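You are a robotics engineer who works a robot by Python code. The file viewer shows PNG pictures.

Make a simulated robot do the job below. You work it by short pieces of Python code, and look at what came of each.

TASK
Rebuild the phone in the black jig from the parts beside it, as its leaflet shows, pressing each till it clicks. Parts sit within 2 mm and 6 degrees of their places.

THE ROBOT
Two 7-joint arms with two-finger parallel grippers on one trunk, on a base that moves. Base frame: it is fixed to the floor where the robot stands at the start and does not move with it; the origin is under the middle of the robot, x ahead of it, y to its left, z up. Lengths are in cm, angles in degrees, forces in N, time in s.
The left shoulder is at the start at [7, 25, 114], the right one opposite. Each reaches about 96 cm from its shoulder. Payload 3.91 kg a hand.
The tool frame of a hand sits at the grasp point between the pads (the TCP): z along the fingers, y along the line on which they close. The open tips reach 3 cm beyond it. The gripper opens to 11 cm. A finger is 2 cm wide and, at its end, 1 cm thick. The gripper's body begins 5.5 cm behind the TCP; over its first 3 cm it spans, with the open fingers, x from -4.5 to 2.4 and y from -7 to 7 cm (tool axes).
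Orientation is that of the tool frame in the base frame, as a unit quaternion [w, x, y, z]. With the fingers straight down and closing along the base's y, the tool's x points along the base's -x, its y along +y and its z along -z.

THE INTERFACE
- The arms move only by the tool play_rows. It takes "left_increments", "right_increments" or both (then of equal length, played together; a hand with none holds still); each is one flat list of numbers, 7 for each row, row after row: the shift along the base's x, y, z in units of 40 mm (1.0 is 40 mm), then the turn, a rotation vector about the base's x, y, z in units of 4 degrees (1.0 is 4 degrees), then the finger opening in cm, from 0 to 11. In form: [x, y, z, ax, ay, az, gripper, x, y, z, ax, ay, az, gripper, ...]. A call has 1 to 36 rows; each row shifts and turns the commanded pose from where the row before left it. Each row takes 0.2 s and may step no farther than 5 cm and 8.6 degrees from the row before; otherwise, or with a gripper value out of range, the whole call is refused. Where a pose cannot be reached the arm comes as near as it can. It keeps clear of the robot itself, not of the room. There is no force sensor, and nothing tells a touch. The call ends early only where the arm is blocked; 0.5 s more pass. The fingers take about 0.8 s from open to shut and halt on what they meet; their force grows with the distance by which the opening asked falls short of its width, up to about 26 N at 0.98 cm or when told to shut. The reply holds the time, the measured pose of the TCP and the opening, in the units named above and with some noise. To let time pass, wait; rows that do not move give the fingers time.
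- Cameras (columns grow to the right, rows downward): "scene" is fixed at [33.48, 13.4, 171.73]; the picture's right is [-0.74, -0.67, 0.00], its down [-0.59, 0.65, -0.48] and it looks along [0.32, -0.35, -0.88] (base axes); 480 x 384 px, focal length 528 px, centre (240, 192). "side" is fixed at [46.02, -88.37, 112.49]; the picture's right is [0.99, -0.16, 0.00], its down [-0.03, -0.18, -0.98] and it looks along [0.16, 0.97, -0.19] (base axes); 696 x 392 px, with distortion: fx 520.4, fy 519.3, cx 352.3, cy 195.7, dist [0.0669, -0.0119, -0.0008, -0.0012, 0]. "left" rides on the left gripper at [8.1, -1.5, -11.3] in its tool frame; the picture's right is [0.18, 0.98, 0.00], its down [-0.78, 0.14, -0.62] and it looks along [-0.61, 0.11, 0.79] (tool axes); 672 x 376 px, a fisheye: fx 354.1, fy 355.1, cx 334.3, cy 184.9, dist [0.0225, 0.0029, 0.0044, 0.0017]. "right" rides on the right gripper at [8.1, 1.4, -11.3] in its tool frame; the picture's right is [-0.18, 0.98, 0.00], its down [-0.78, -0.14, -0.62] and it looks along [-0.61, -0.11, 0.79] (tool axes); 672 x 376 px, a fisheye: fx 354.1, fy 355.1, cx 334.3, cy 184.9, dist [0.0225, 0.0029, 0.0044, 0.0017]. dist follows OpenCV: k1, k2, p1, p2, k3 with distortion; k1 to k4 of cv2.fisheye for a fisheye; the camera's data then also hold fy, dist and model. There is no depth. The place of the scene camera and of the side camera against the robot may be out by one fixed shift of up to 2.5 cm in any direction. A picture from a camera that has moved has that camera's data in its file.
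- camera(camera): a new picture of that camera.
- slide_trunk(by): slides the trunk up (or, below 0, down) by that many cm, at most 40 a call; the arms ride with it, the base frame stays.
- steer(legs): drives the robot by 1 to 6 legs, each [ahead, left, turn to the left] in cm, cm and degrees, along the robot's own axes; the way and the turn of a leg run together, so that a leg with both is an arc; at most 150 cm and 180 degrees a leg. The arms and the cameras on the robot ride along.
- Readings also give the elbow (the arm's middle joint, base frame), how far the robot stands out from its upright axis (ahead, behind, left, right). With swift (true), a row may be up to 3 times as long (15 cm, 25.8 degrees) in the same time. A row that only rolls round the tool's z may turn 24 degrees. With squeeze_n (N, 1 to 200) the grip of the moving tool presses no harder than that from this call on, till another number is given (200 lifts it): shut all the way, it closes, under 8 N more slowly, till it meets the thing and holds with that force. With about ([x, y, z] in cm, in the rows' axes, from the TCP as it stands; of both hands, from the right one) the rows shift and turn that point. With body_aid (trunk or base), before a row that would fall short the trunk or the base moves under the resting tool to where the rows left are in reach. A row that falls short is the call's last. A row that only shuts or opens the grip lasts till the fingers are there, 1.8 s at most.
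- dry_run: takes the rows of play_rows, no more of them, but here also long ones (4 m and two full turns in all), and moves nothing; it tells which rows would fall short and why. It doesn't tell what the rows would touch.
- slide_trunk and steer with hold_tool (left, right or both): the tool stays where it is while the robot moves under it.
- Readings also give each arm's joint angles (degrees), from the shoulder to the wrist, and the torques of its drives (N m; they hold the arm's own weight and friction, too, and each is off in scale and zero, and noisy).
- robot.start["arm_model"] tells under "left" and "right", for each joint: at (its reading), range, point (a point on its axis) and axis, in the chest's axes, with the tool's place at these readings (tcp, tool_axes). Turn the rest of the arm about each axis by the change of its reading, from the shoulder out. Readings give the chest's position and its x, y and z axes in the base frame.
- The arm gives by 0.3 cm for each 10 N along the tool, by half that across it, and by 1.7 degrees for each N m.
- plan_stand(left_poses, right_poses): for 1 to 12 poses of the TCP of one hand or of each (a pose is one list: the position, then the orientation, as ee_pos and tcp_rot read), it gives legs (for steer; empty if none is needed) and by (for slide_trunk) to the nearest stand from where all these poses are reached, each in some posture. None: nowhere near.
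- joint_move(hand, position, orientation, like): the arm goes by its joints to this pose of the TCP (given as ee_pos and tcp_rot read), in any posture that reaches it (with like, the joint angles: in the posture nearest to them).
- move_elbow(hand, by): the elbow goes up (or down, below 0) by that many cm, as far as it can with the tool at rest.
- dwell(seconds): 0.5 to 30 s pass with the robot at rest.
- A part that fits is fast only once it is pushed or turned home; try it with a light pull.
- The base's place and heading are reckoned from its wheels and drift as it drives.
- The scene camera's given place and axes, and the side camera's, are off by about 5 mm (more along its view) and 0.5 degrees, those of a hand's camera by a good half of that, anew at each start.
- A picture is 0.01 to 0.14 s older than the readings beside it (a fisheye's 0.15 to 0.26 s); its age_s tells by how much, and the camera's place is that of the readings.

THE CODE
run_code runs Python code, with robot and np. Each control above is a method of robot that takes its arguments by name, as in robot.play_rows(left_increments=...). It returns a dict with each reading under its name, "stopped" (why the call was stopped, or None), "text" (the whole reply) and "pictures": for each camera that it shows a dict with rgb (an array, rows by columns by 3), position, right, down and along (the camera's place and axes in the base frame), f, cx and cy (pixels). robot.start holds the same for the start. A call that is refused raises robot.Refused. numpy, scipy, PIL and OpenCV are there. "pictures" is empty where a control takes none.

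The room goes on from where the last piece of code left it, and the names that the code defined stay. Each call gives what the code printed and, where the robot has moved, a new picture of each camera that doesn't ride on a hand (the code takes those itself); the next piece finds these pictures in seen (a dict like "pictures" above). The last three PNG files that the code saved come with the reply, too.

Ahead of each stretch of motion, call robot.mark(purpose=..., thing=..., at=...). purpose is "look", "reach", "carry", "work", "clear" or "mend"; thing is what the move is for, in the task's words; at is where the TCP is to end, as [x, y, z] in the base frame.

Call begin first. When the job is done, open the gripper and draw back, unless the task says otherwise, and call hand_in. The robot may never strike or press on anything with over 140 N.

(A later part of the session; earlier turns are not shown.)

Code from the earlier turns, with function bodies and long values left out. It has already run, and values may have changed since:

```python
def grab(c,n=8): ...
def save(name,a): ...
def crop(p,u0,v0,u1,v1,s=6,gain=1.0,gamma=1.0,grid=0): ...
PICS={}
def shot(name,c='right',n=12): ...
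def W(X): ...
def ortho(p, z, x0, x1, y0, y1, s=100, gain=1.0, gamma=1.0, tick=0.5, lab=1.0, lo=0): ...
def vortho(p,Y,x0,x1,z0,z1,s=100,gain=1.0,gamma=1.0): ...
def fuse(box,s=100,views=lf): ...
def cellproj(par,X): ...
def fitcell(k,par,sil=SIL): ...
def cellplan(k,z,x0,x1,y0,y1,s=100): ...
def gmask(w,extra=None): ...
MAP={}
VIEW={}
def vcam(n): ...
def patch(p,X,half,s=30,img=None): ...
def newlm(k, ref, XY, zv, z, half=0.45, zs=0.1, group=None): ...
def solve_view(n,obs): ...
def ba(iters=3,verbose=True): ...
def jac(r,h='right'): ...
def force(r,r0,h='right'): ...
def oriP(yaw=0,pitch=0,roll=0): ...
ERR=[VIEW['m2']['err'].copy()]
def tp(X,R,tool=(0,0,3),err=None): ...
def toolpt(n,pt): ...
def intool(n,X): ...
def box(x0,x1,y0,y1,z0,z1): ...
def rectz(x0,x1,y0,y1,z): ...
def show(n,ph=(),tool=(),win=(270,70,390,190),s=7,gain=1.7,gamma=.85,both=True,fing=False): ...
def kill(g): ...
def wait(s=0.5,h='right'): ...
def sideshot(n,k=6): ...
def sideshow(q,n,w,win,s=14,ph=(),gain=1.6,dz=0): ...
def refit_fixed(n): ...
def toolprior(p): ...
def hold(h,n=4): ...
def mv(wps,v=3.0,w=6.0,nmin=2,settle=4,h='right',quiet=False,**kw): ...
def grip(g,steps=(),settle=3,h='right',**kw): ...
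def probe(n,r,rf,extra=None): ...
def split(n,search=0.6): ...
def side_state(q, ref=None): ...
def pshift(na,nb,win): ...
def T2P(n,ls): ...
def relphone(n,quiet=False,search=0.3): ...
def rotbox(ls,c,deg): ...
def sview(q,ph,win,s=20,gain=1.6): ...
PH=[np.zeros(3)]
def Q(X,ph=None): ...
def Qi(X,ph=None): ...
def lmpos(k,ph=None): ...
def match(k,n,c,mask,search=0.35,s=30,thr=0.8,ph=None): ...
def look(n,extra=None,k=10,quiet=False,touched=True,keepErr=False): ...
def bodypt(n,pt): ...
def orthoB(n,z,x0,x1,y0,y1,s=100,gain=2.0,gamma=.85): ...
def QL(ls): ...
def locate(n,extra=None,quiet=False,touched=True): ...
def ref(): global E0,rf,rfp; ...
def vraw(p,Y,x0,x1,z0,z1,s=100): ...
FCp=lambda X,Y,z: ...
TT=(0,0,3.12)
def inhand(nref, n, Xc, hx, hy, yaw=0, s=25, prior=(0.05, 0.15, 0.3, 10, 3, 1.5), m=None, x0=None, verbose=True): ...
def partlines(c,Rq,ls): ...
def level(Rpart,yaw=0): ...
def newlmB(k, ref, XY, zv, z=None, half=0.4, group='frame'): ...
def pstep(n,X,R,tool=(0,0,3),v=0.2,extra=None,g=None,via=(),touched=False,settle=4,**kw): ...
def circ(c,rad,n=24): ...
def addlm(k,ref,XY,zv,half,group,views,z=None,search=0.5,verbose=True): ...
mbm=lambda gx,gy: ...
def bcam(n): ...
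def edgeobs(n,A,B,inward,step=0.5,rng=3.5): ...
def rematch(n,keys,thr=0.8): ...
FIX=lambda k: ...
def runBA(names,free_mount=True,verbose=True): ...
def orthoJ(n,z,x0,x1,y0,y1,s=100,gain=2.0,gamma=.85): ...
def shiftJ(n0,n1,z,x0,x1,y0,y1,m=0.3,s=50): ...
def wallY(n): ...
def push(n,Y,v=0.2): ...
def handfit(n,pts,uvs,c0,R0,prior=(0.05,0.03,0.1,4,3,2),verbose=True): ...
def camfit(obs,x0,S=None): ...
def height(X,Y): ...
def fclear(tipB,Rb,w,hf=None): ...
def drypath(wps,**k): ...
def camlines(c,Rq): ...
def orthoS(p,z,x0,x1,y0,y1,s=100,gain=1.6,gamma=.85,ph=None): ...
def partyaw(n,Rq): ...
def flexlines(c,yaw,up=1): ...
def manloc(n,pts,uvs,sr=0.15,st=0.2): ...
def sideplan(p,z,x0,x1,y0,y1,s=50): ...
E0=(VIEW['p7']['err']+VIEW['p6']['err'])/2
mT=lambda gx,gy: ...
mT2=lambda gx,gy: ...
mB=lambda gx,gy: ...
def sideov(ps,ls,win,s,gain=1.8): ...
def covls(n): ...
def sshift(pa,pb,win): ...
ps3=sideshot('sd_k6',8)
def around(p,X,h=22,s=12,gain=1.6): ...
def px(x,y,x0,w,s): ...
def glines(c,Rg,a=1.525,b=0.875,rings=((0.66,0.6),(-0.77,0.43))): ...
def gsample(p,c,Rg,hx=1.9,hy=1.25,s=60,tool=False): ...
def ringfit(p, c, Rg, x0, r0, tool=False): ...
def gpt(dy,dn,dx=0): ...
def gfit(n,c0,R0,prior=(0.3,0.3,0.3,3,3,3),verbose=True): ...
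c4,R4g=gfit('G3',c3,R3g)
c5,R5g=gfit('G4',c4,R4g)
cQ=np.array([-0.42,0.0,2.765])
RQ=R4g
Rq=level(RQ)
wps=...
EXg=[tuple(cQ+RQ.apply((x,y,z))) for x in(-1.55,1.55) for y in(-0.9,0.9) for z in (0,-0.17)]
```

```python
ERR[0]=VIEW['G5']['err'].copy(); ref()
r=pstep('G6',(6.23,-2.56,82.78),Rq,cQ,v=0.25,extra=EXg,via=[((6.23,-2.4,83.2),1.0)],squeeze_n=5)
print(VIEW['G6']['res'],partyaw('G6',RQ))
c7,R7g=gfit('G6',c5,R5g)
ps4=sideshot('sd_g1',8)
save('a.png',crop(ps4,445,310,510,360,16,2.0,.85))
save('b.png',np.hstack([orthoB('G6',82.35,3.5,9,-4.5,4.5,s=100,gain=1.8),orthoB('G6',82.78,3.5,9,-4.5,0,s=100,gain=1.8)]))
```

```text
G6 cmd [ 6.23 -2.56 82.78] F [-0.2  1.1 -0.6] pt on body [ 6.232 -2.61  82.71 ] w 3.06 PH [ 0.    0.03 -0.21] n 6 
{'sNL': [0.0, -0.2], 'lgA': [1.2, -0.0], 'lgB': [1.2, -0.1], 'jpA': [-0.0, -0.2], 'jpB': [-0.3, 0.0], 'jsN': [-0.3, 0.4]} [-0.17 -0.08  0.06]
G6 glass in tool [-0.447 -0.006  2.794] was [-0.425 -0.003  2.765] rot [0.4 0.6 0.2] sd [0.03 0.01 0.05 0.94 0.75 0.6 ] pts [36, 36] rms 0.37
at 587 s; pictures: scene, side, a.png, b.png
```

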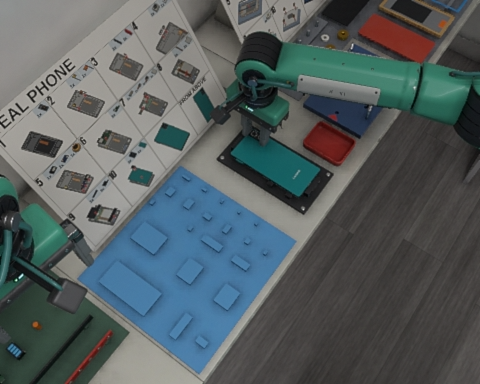

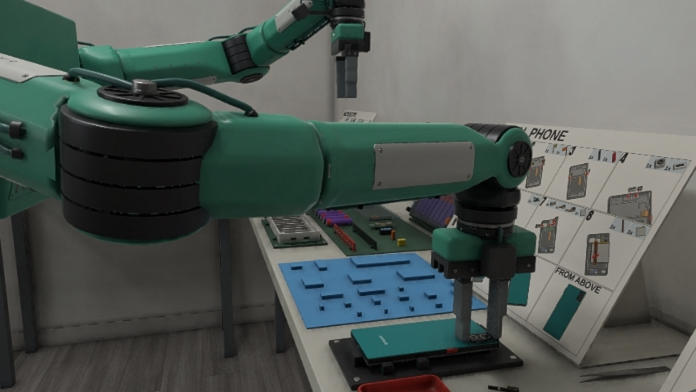

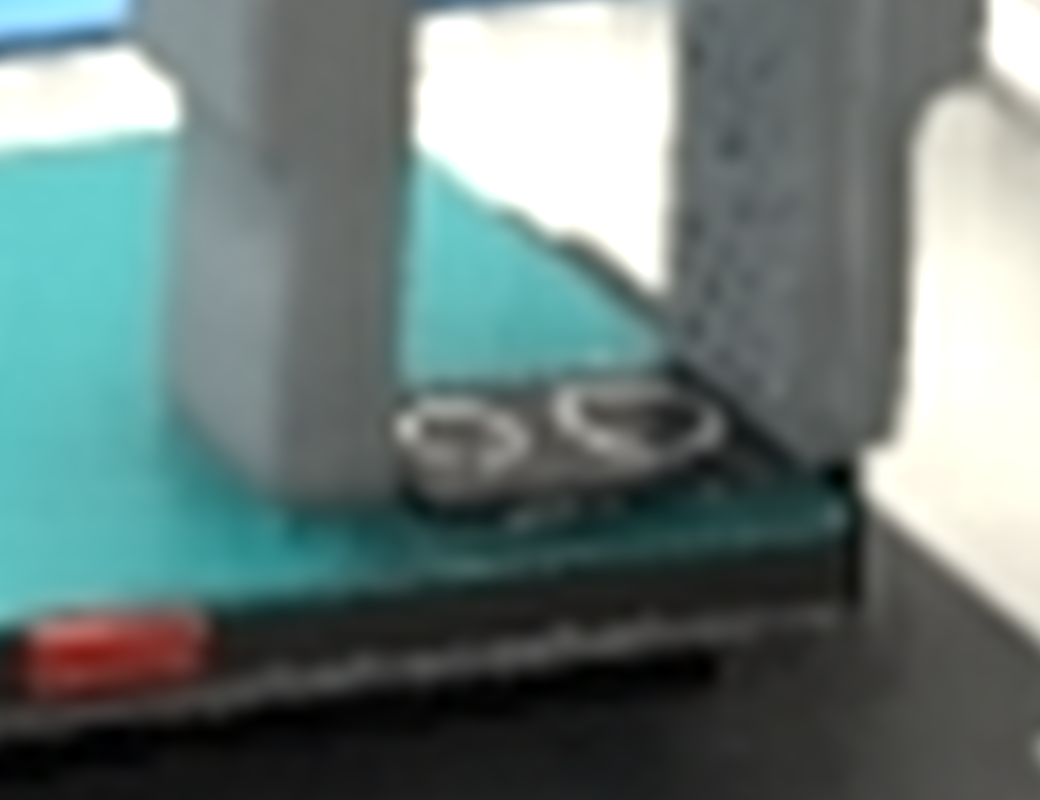

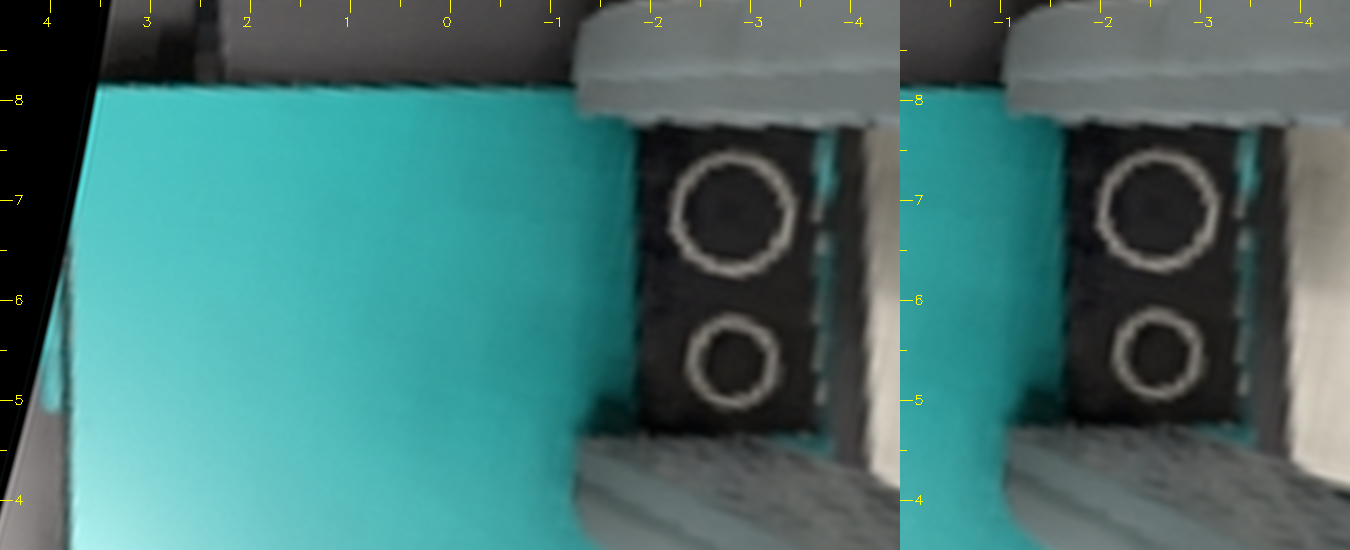

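```python
r=mv([(tp(Q((6.225,-2.52,82.78)),Rq,cQ,err=E0),Rq,None)],v=0.1,settle=1,quiet=True,squeeze_n=5)
r=grip(3.6,settle=2,quiet=True); print(r['right_width'])
Rf2=oriP(-90+PH[0][2],0)
E0=VIEW['G6']['err'].copy()
robot.mark(purpose='work',thing='camera glass',at=[float(x) for x in tp(Q((6.2,-2.35,82.5)),Rf2,TT,err=E0)])
r=mv([(tp(Q((6.22,-2.15,83.1)),Rf2,TT,err=E0),Rf2,3.6,0.4),(tp(Q((6.22,-2.3,83.25)),Rf2,TT,err=E0),Rf2,0.8,0.06)],v=0.4,settle=3,quiet=True,squeeze_n=200)
look('G7',k=12,touched=False)
print(bodypt('G7',TT),r['right_width'],VIEW['G7']['res'])
ps5=sideshot('sd_g2',10)
save('a.png',np.hstack([crop(ps3,455,320,505,355,16,2.0,.85),crop(ps5,455,320,505,355,16,2.0,.85)]))
save('b.png',np.hstack([orthoB('G7',82.35,3.5,9,-4.5,4.5,s=100,gain=1.8),orthoB('G7',82.62,3.5,9,-4.5,0,s=100,gain=1.8),orthoS(ps5,82.62,3.5,9,-4.5,0,s=100)]))
```

```text
3.57
G7 fixed 5 phone 2 rms 0.42 bad [] sd [0.02  0.017 0.028] err [0.012 0.038 0.394] rot [-0.16 -0.09  0.17] PH [ 0.    0.03 -0.21]
[ 6.17918052 -2.32611818 83.26158508] 0.73 {'sFR': [0.3, -0.2], 'sNL': [0.1, -0.2], 'lgA': [1.0, -0.1], 'lgB': [1.0, -0.2], 'jpA': [-0.3, 0.0], 'jpB': [-0.4, 0.1], 'jsN': [-0.2, 0.4]}
at 592 s; pictures: scene, side, a.png, b.png
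```

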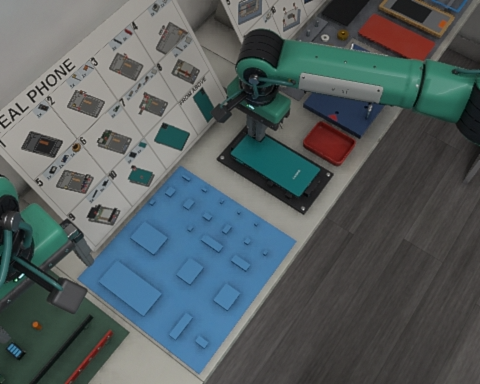

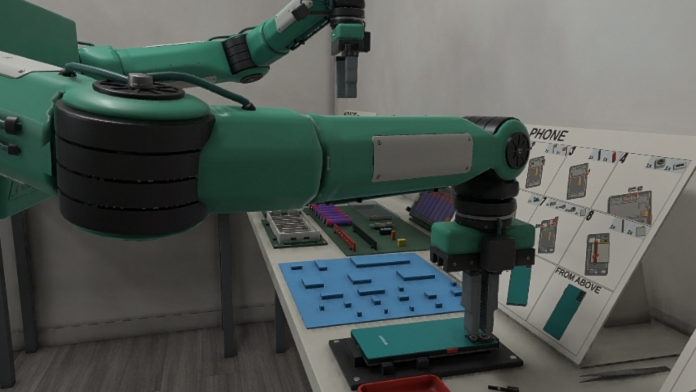

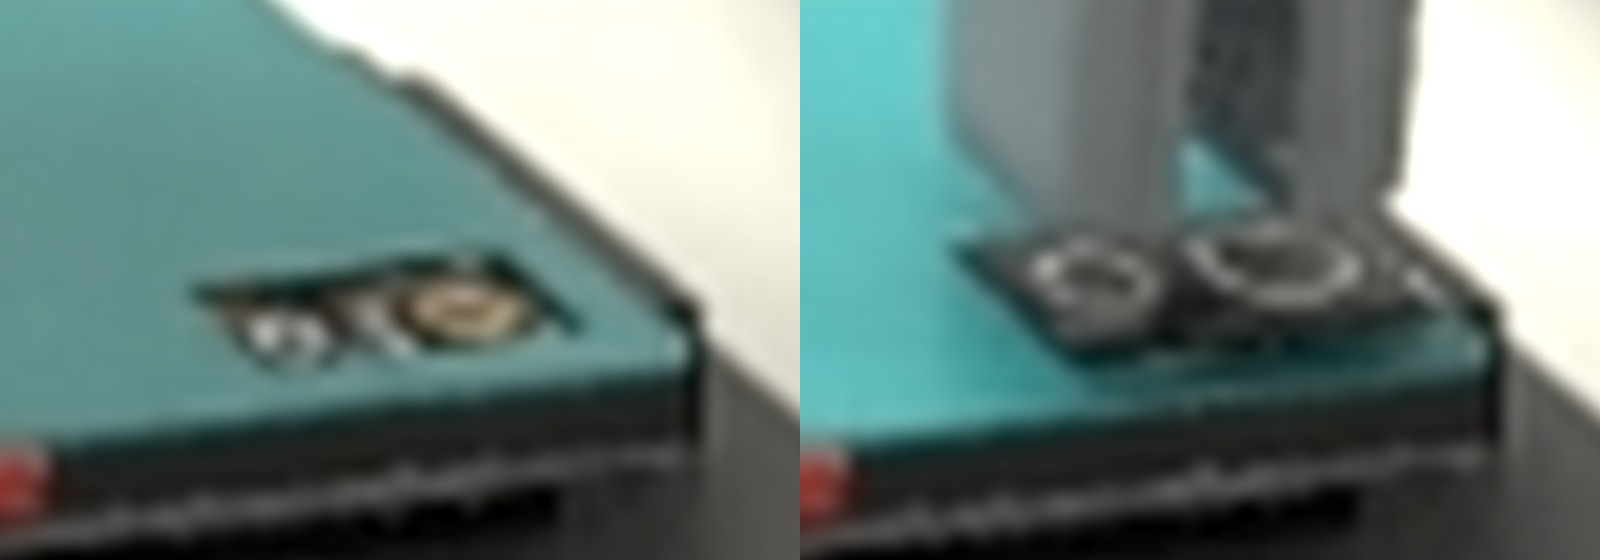

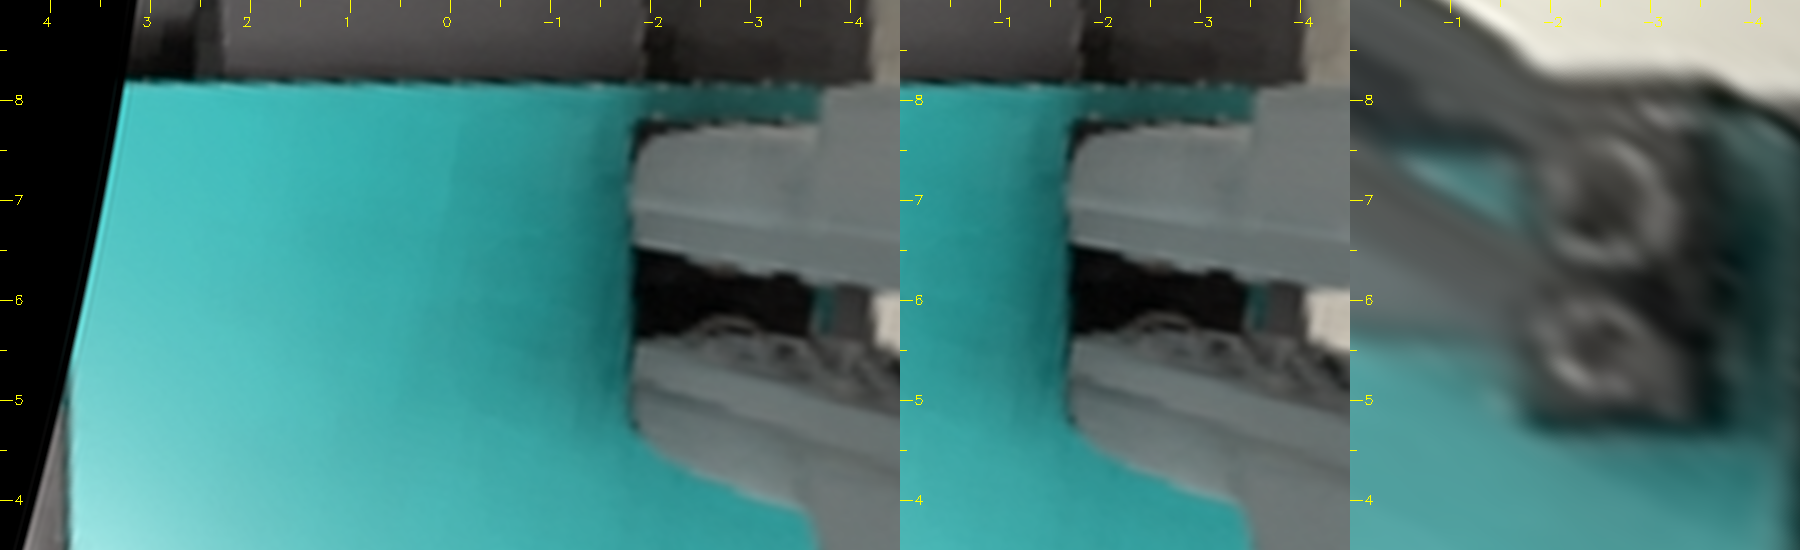

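```python
ref()
r=pstep('G8',(6.2,-2.33,81.85),Rf2,TT,v=0.2,via=[((6.2,-2.33,82.7),0.3)],squeeze_n=200,touched=True)
print(VIEW['G8']['res'])
ps6=sideshot('sd_g3',10)
save('a.png',np.hstack([crop(ps5,455,320,505,355,16,2.0,.85),crop(ps6,455,320,505,355,16,2.0,.85)]))
for nm,w_ in [('logo',(374,330,392,347)),('near left corner',(348,324,360,332)),('near right corner',(362,354,376,362)),('red key',(444,345,460,355))]:
    print(nm,sshift(ps5,ps6,w_))
```

```text
G8 cmd [ 6.2  -2.33 81.85] F [-1.8 -0.5 11. ] pt on body [ 6.242 -2.276 82.519] w 0.75 PH [ 0.    0.03 -0.21] n 7 
{'sFR': [0.2, 0.0], 'sNL': [0.1, -0.3], 'lgA': [0.3, -0.1], 'lgB': [0.3, -0.3], 'jpA': [-0.2, 0.0], 'jpB': [-0.2, 0.1], 'jsN': [-0.2, 0.2]}
logo (array([ 0.05, -0.03], dtype=float32), 0.98)
near left corner (array([-0.01, -0.09], dtype=float32), 0.949)
near right corner (array([ 0.07, -0.  ], dtype=float32), 0.995)
red key (array([-0.17,  0.09], dtype=float32), 0.995)
at 595 s; pictures: scene, side, a.png
```

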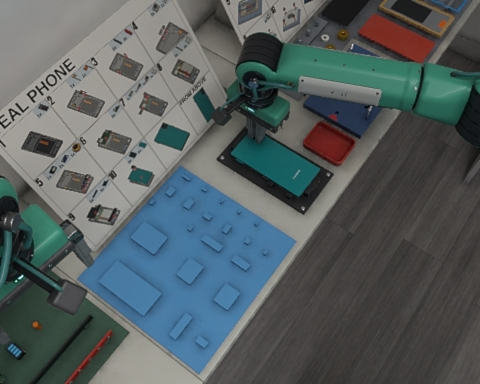

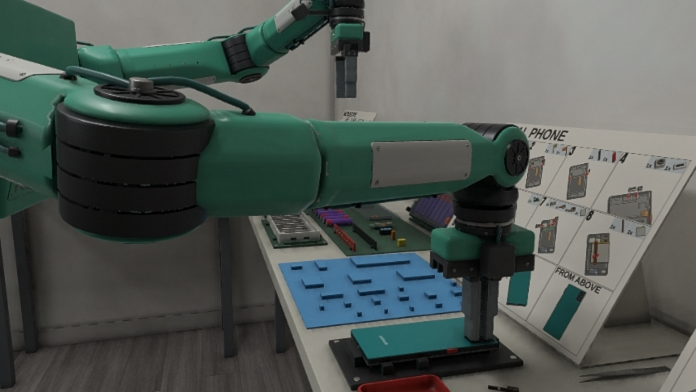

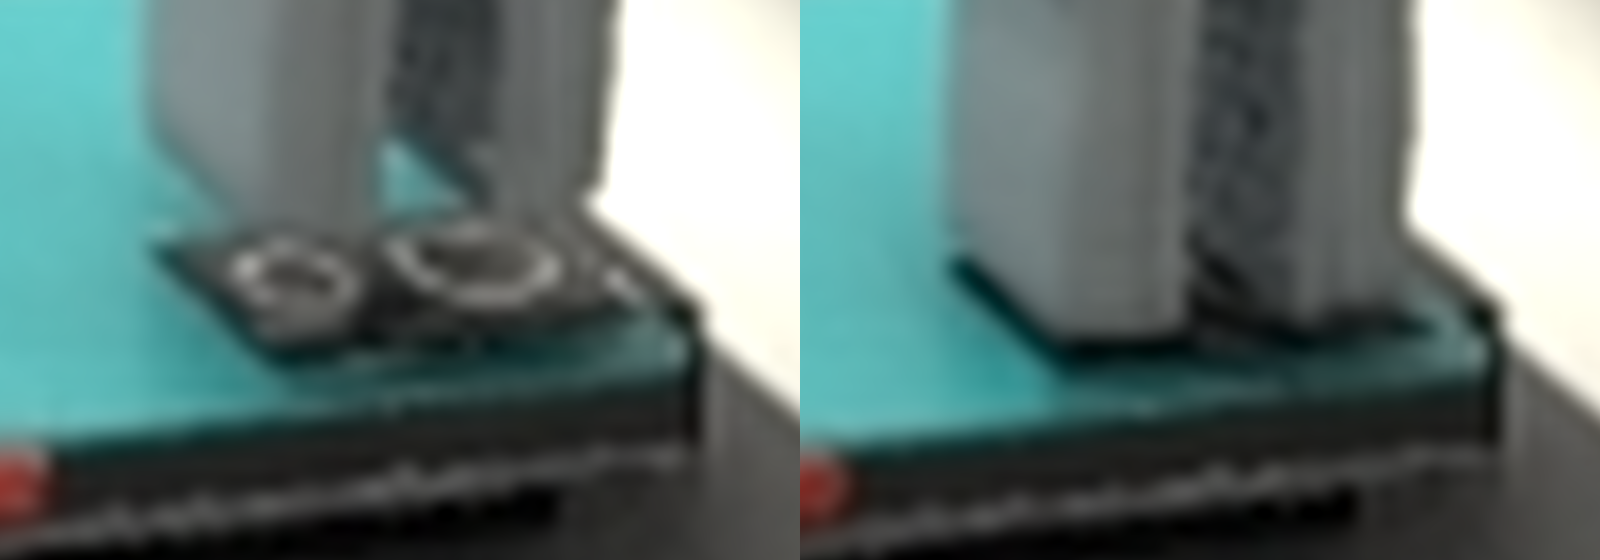

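```python
robot.mark(purpose='clear',thing='camera glass',at=[float(x) for x in tp(Q((5.6,-1.6,85.0)),Rf2,TT,err=E0)])
r=mv([(tp(Q((6.2,-2.33,83.0)),Rf2,TT,err=E0),Rf2,0.8,0.5),(tp(Q((5.6,-1.6,85.0)),Rf2,TT,err=E0),Rf2,6.0,0.6)],v=1.0,settle=4,quiet=True)
look('G9',k=14,touched=True)
print(bodypt('G9',TT),r['right_width'],VIEW['G9']['res'])
ps7=sideshot('sd_g4',14)
for nm,w_ in [('rings',(468,333,492,342)),('glass near corner',(462,334,474,344)),('logo',(374,330,392,347)),('red key',(444,345,460,355))]:
    print(nm,'vs proud',sshift(ps5,ps7,w_))
print('vs pressed',sshift(ps6,ps7,(466,341,476,345)))
save('a.png',np.hstack([crop(ps5,455,320,505,355,16,2.0,.85),crop(ps7,455,320,505,355,16,2.0,.85)]))
save('b.png',np.hstack([orthoB('G9',82.33,3.5,9,-4.5,4.5,s=100,gain=1.8),orthoB('G9',82.48,3.5,9,-4.5,0,s=100,gain=1.8),orthoS(ps7,82.48,3.5,9,-4.5,0,s=100)]))
```

```text
G9 fixed 5 phone 2 rms 0.24 bad [] sd [0.025 0.019 0.034] err [0.066 0.046 0.365] rot [-0.17  0.17  0.22] PH [ 0.    0.03 -0.21]
[ 5.64451741 -1.60062931 84.97072229] 6.01 {'sNL': [0.0, -0.1], 'scrap': [0.1, -0.3], 'lgA': [0.3, 0.2], 'lgB': [0.1, -0.3], 'jpA': [0.2, -0.1], 'jpB': [-0.3, 0.1], 'jsN': [-0.4, 0.5]}
rings vs proud (array([-0.44,  0.93], dtype=float32), 0.8)
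glass near corner vs proud (array([-0.52,  1.21], dtype=float32), 0.86)
logo vs proud (array([0.02, 0.01], dtype=float32), 0.993)
red key vs proud (array([-0.07,  0.01], dtype=float32), 0.991)
vs pressed (array([-0.47,  0.33], dtype=float32), 0.942)
at 597 s; pictures: scene, side, a.png, b.png
```

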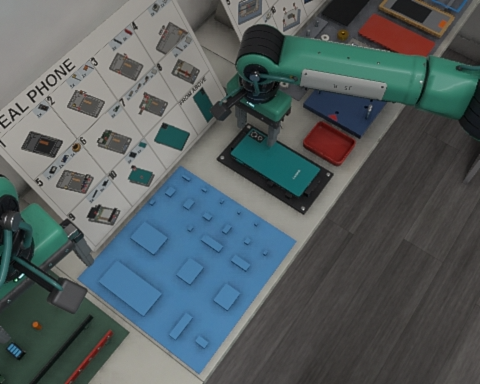

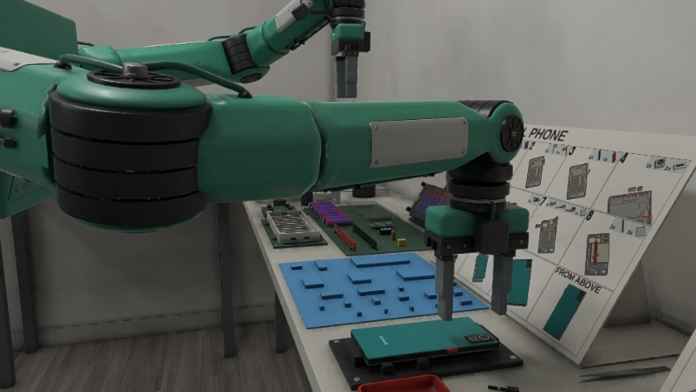

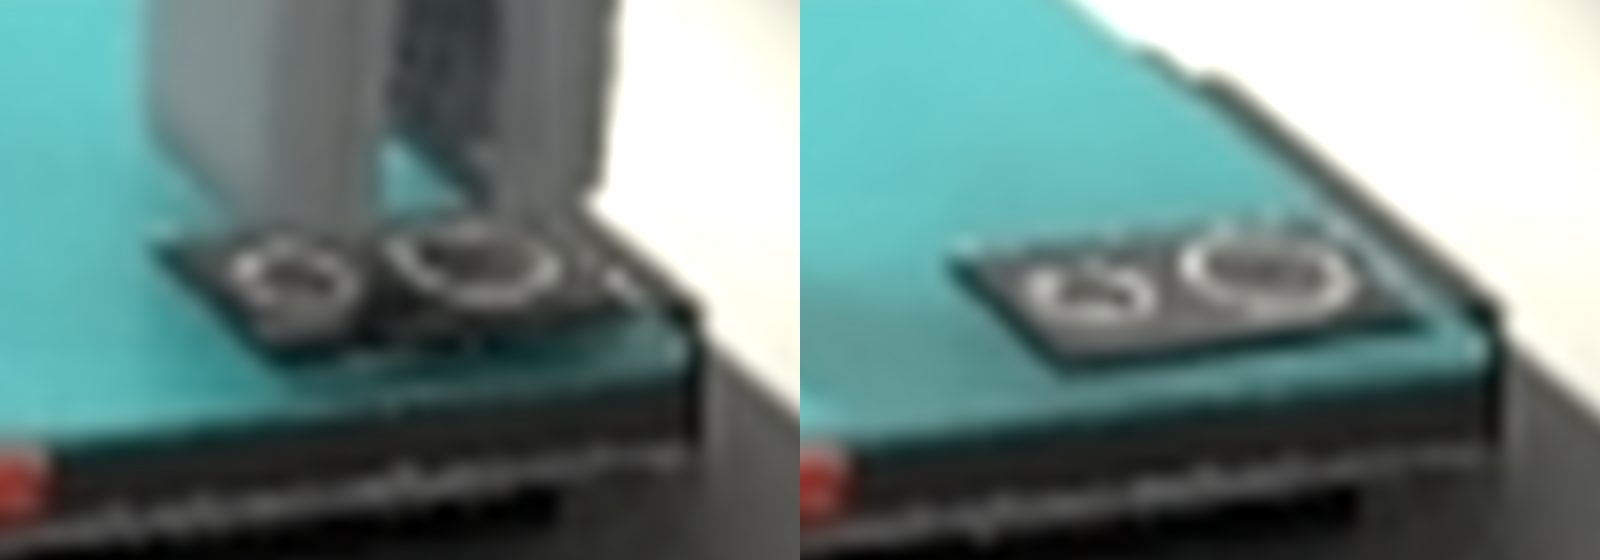

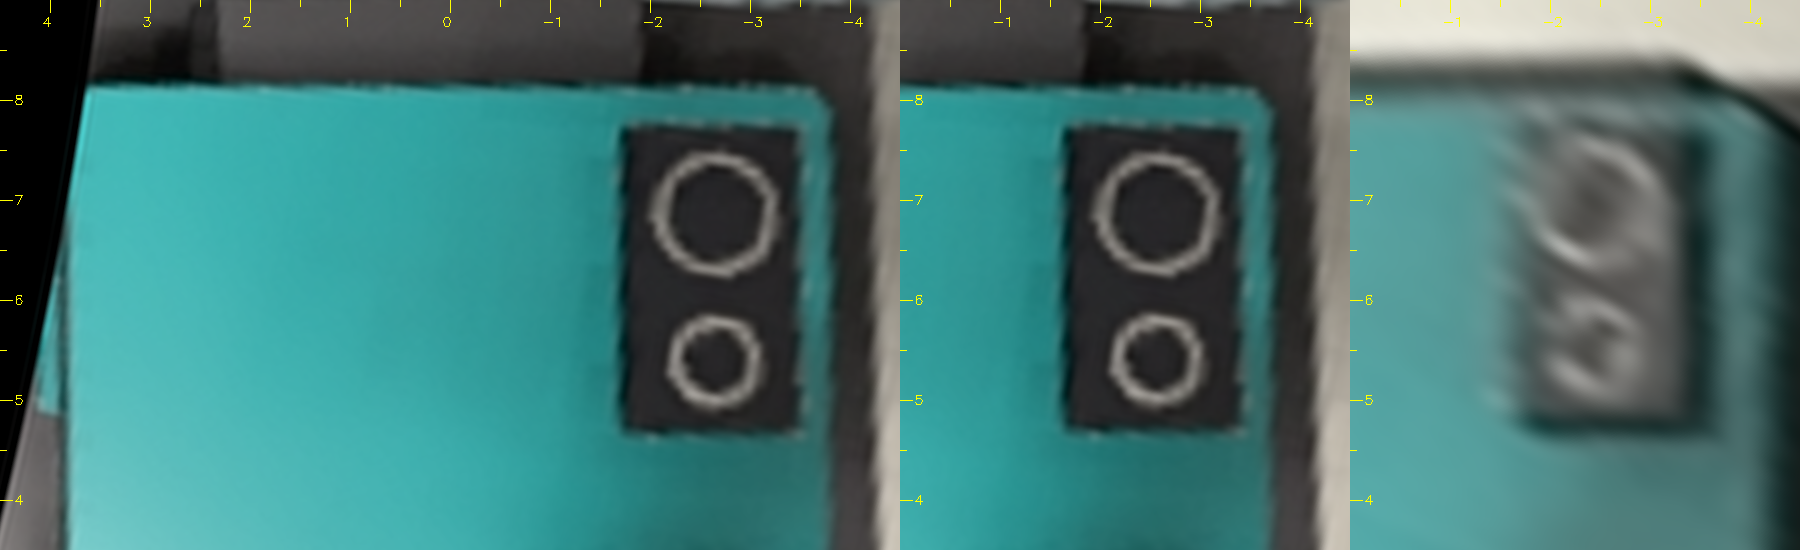

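```python
goal=tp((-8,-3,98),Rf2,TT,err=E0)
wps=[(tp((4.0,-1.8,89),Rf2,TT,err=E0),Rf2,9.0),(goal,Rf2,11.0)]
drypath(wps,v=3.2)
robot.mark(purpose='clear',thing='phone',at=[float(x) for x in goal])
r=mv(wps,v=3.2,settle=3)
sc=grab('scene',10); sd=sideshot('sd_end',10); shot('END',n=8)
st=robot.start['pictures']
print(st.keys())
save('a.png',np.hstack([crop(st['scene'],40,0,480,384,2.0,1.4,.85),crop(sc,40,0,480,384,2.0,1.4,.85)]))
save('b.png',np.vstack([crop(st['side'],240,190,696,392,3.2,1.4,.85),crop(sd,240,190,696,392,3.2,1.4,.85)]))
save('c.png',crop(sd,325,305,535,392,7,1.8,.85))
```

```text
9 every row is in reach
right t 600.4 pos [ 57.76 -35.72 101.24] err [-0.16  0.02  0.51] rot err [ 0.01 -0.16  0.01] w 10.81 stopped None
dict_keys(['scene', 'right', 'left', 'side'])
at 600 s; pictures: scene, side, a.png, b.png, c.png
```

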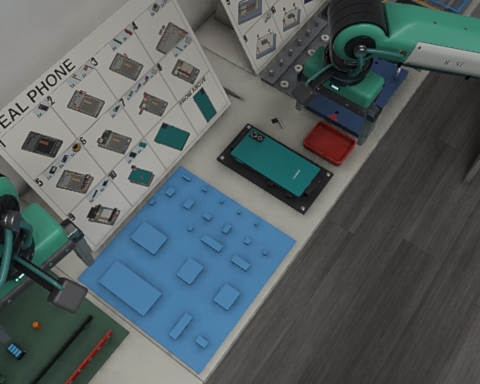

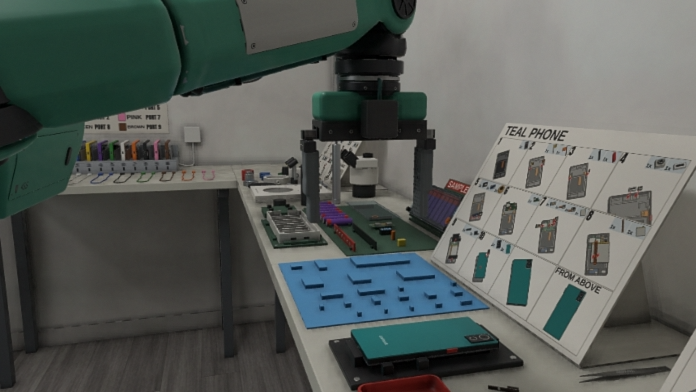

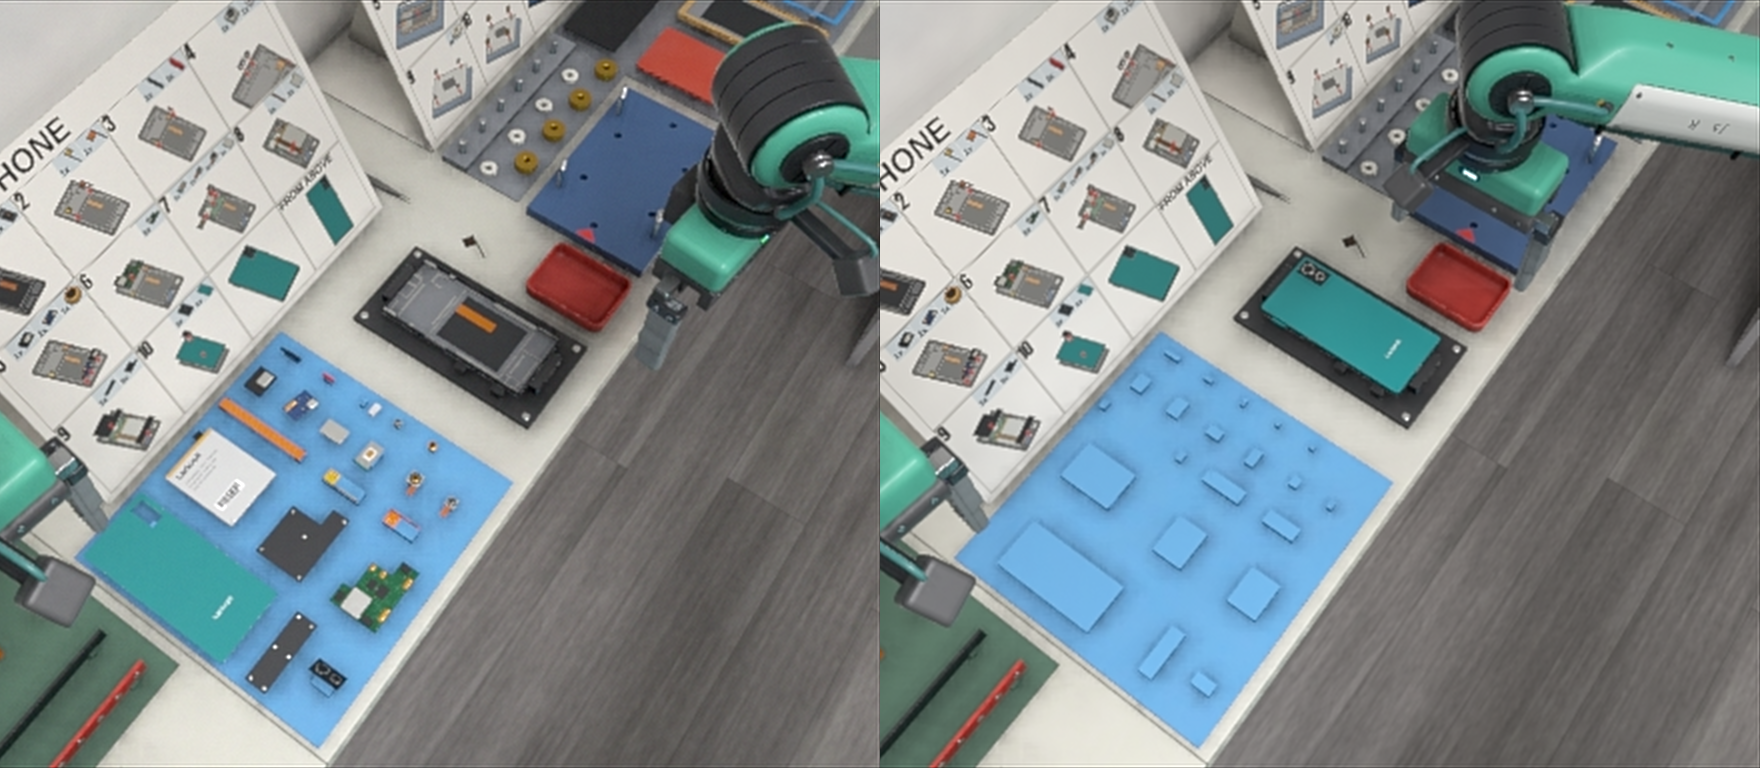

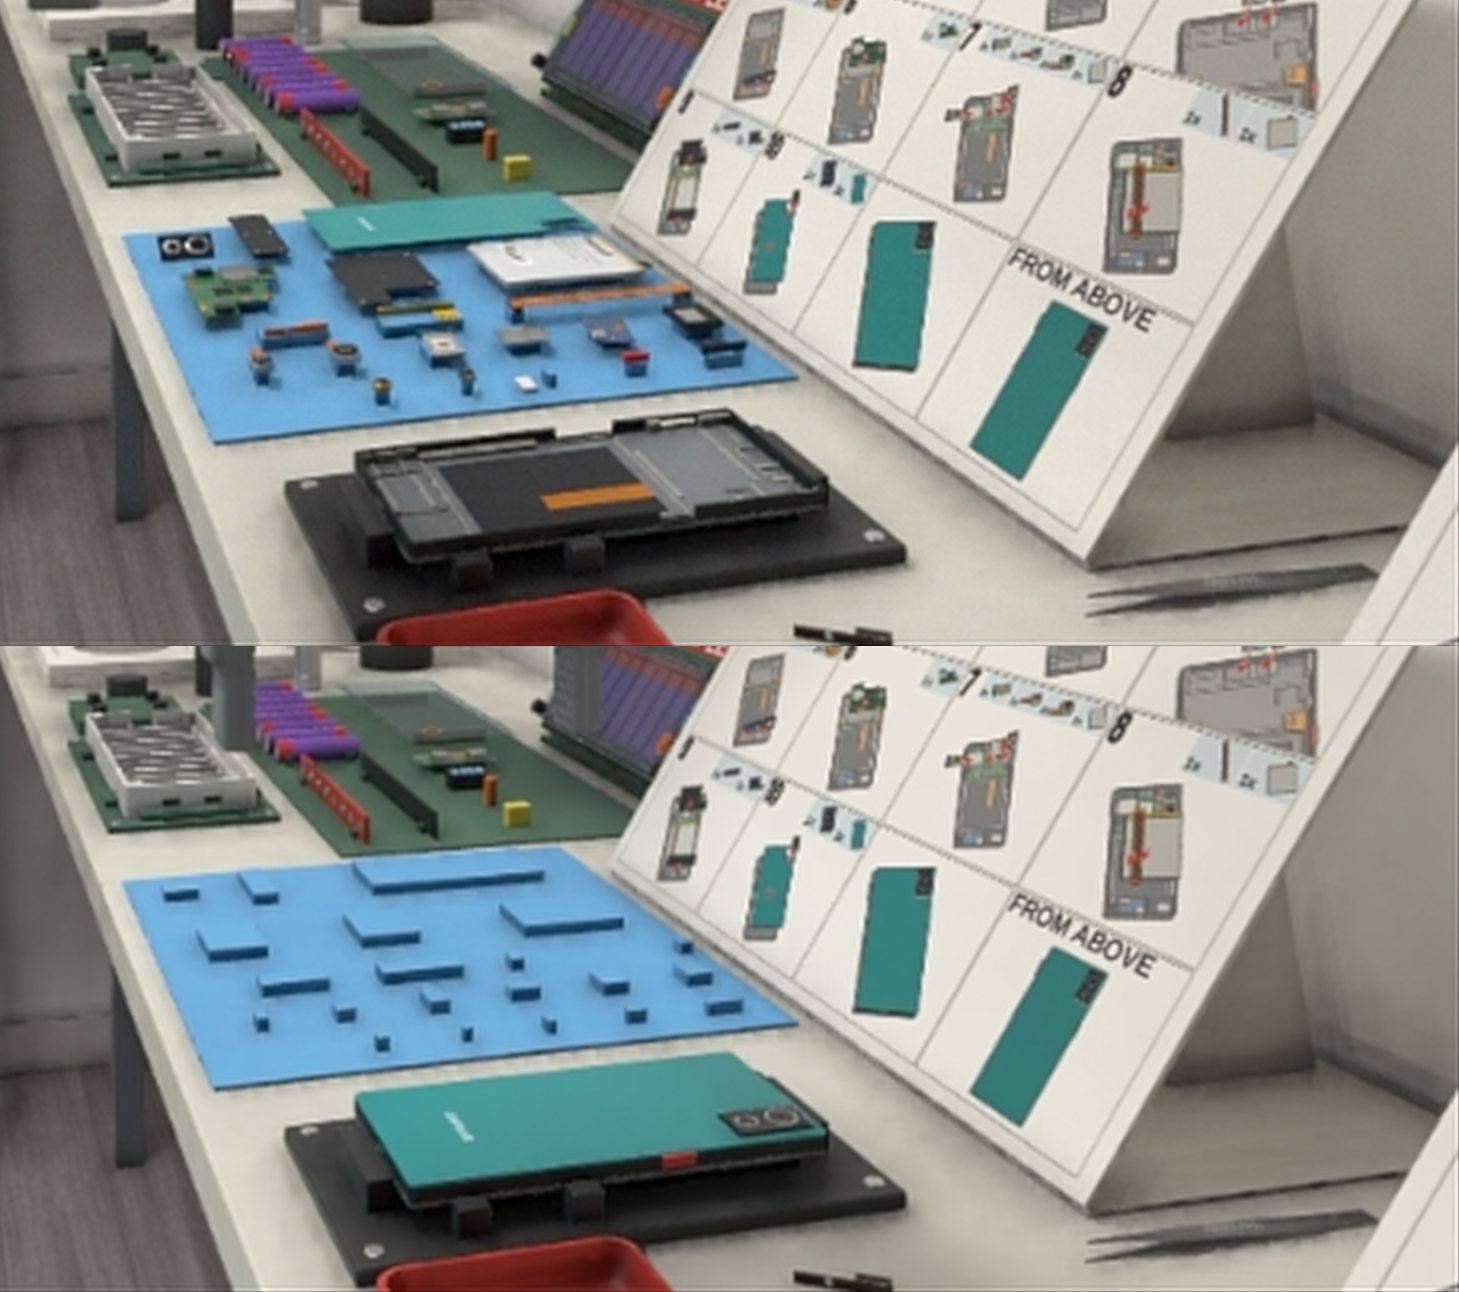

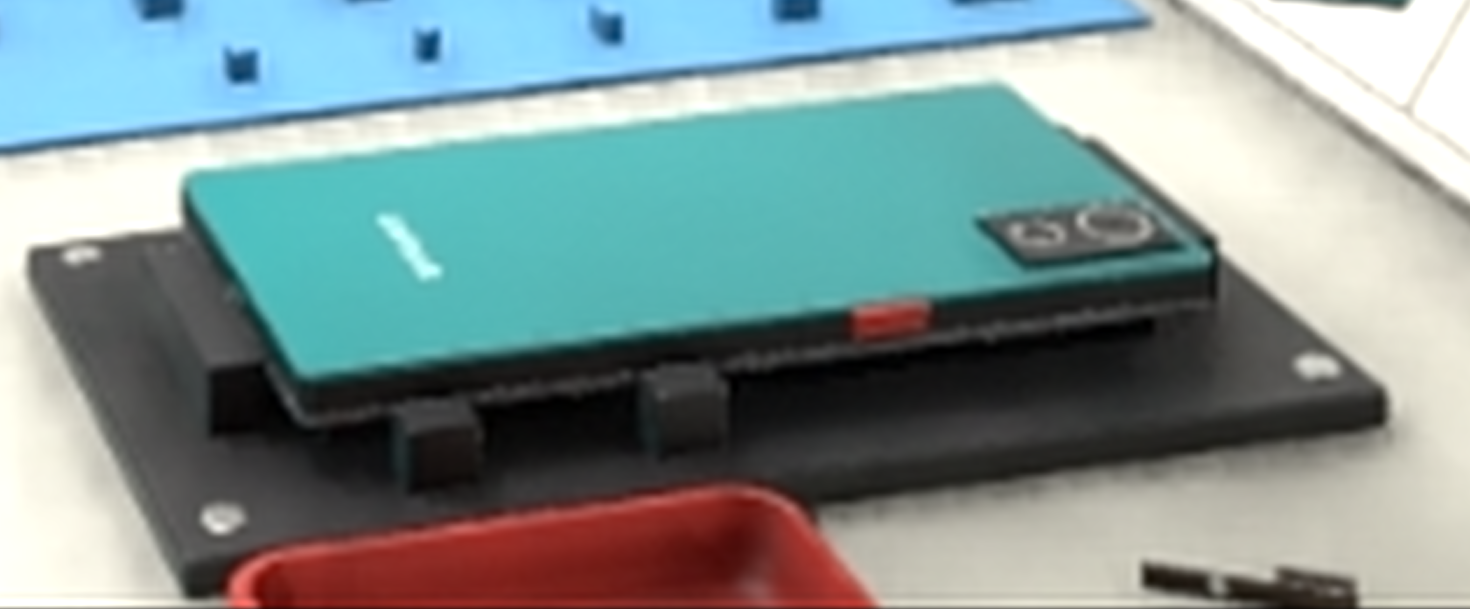

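Request:
hand_in()

```text
Handed in.
```

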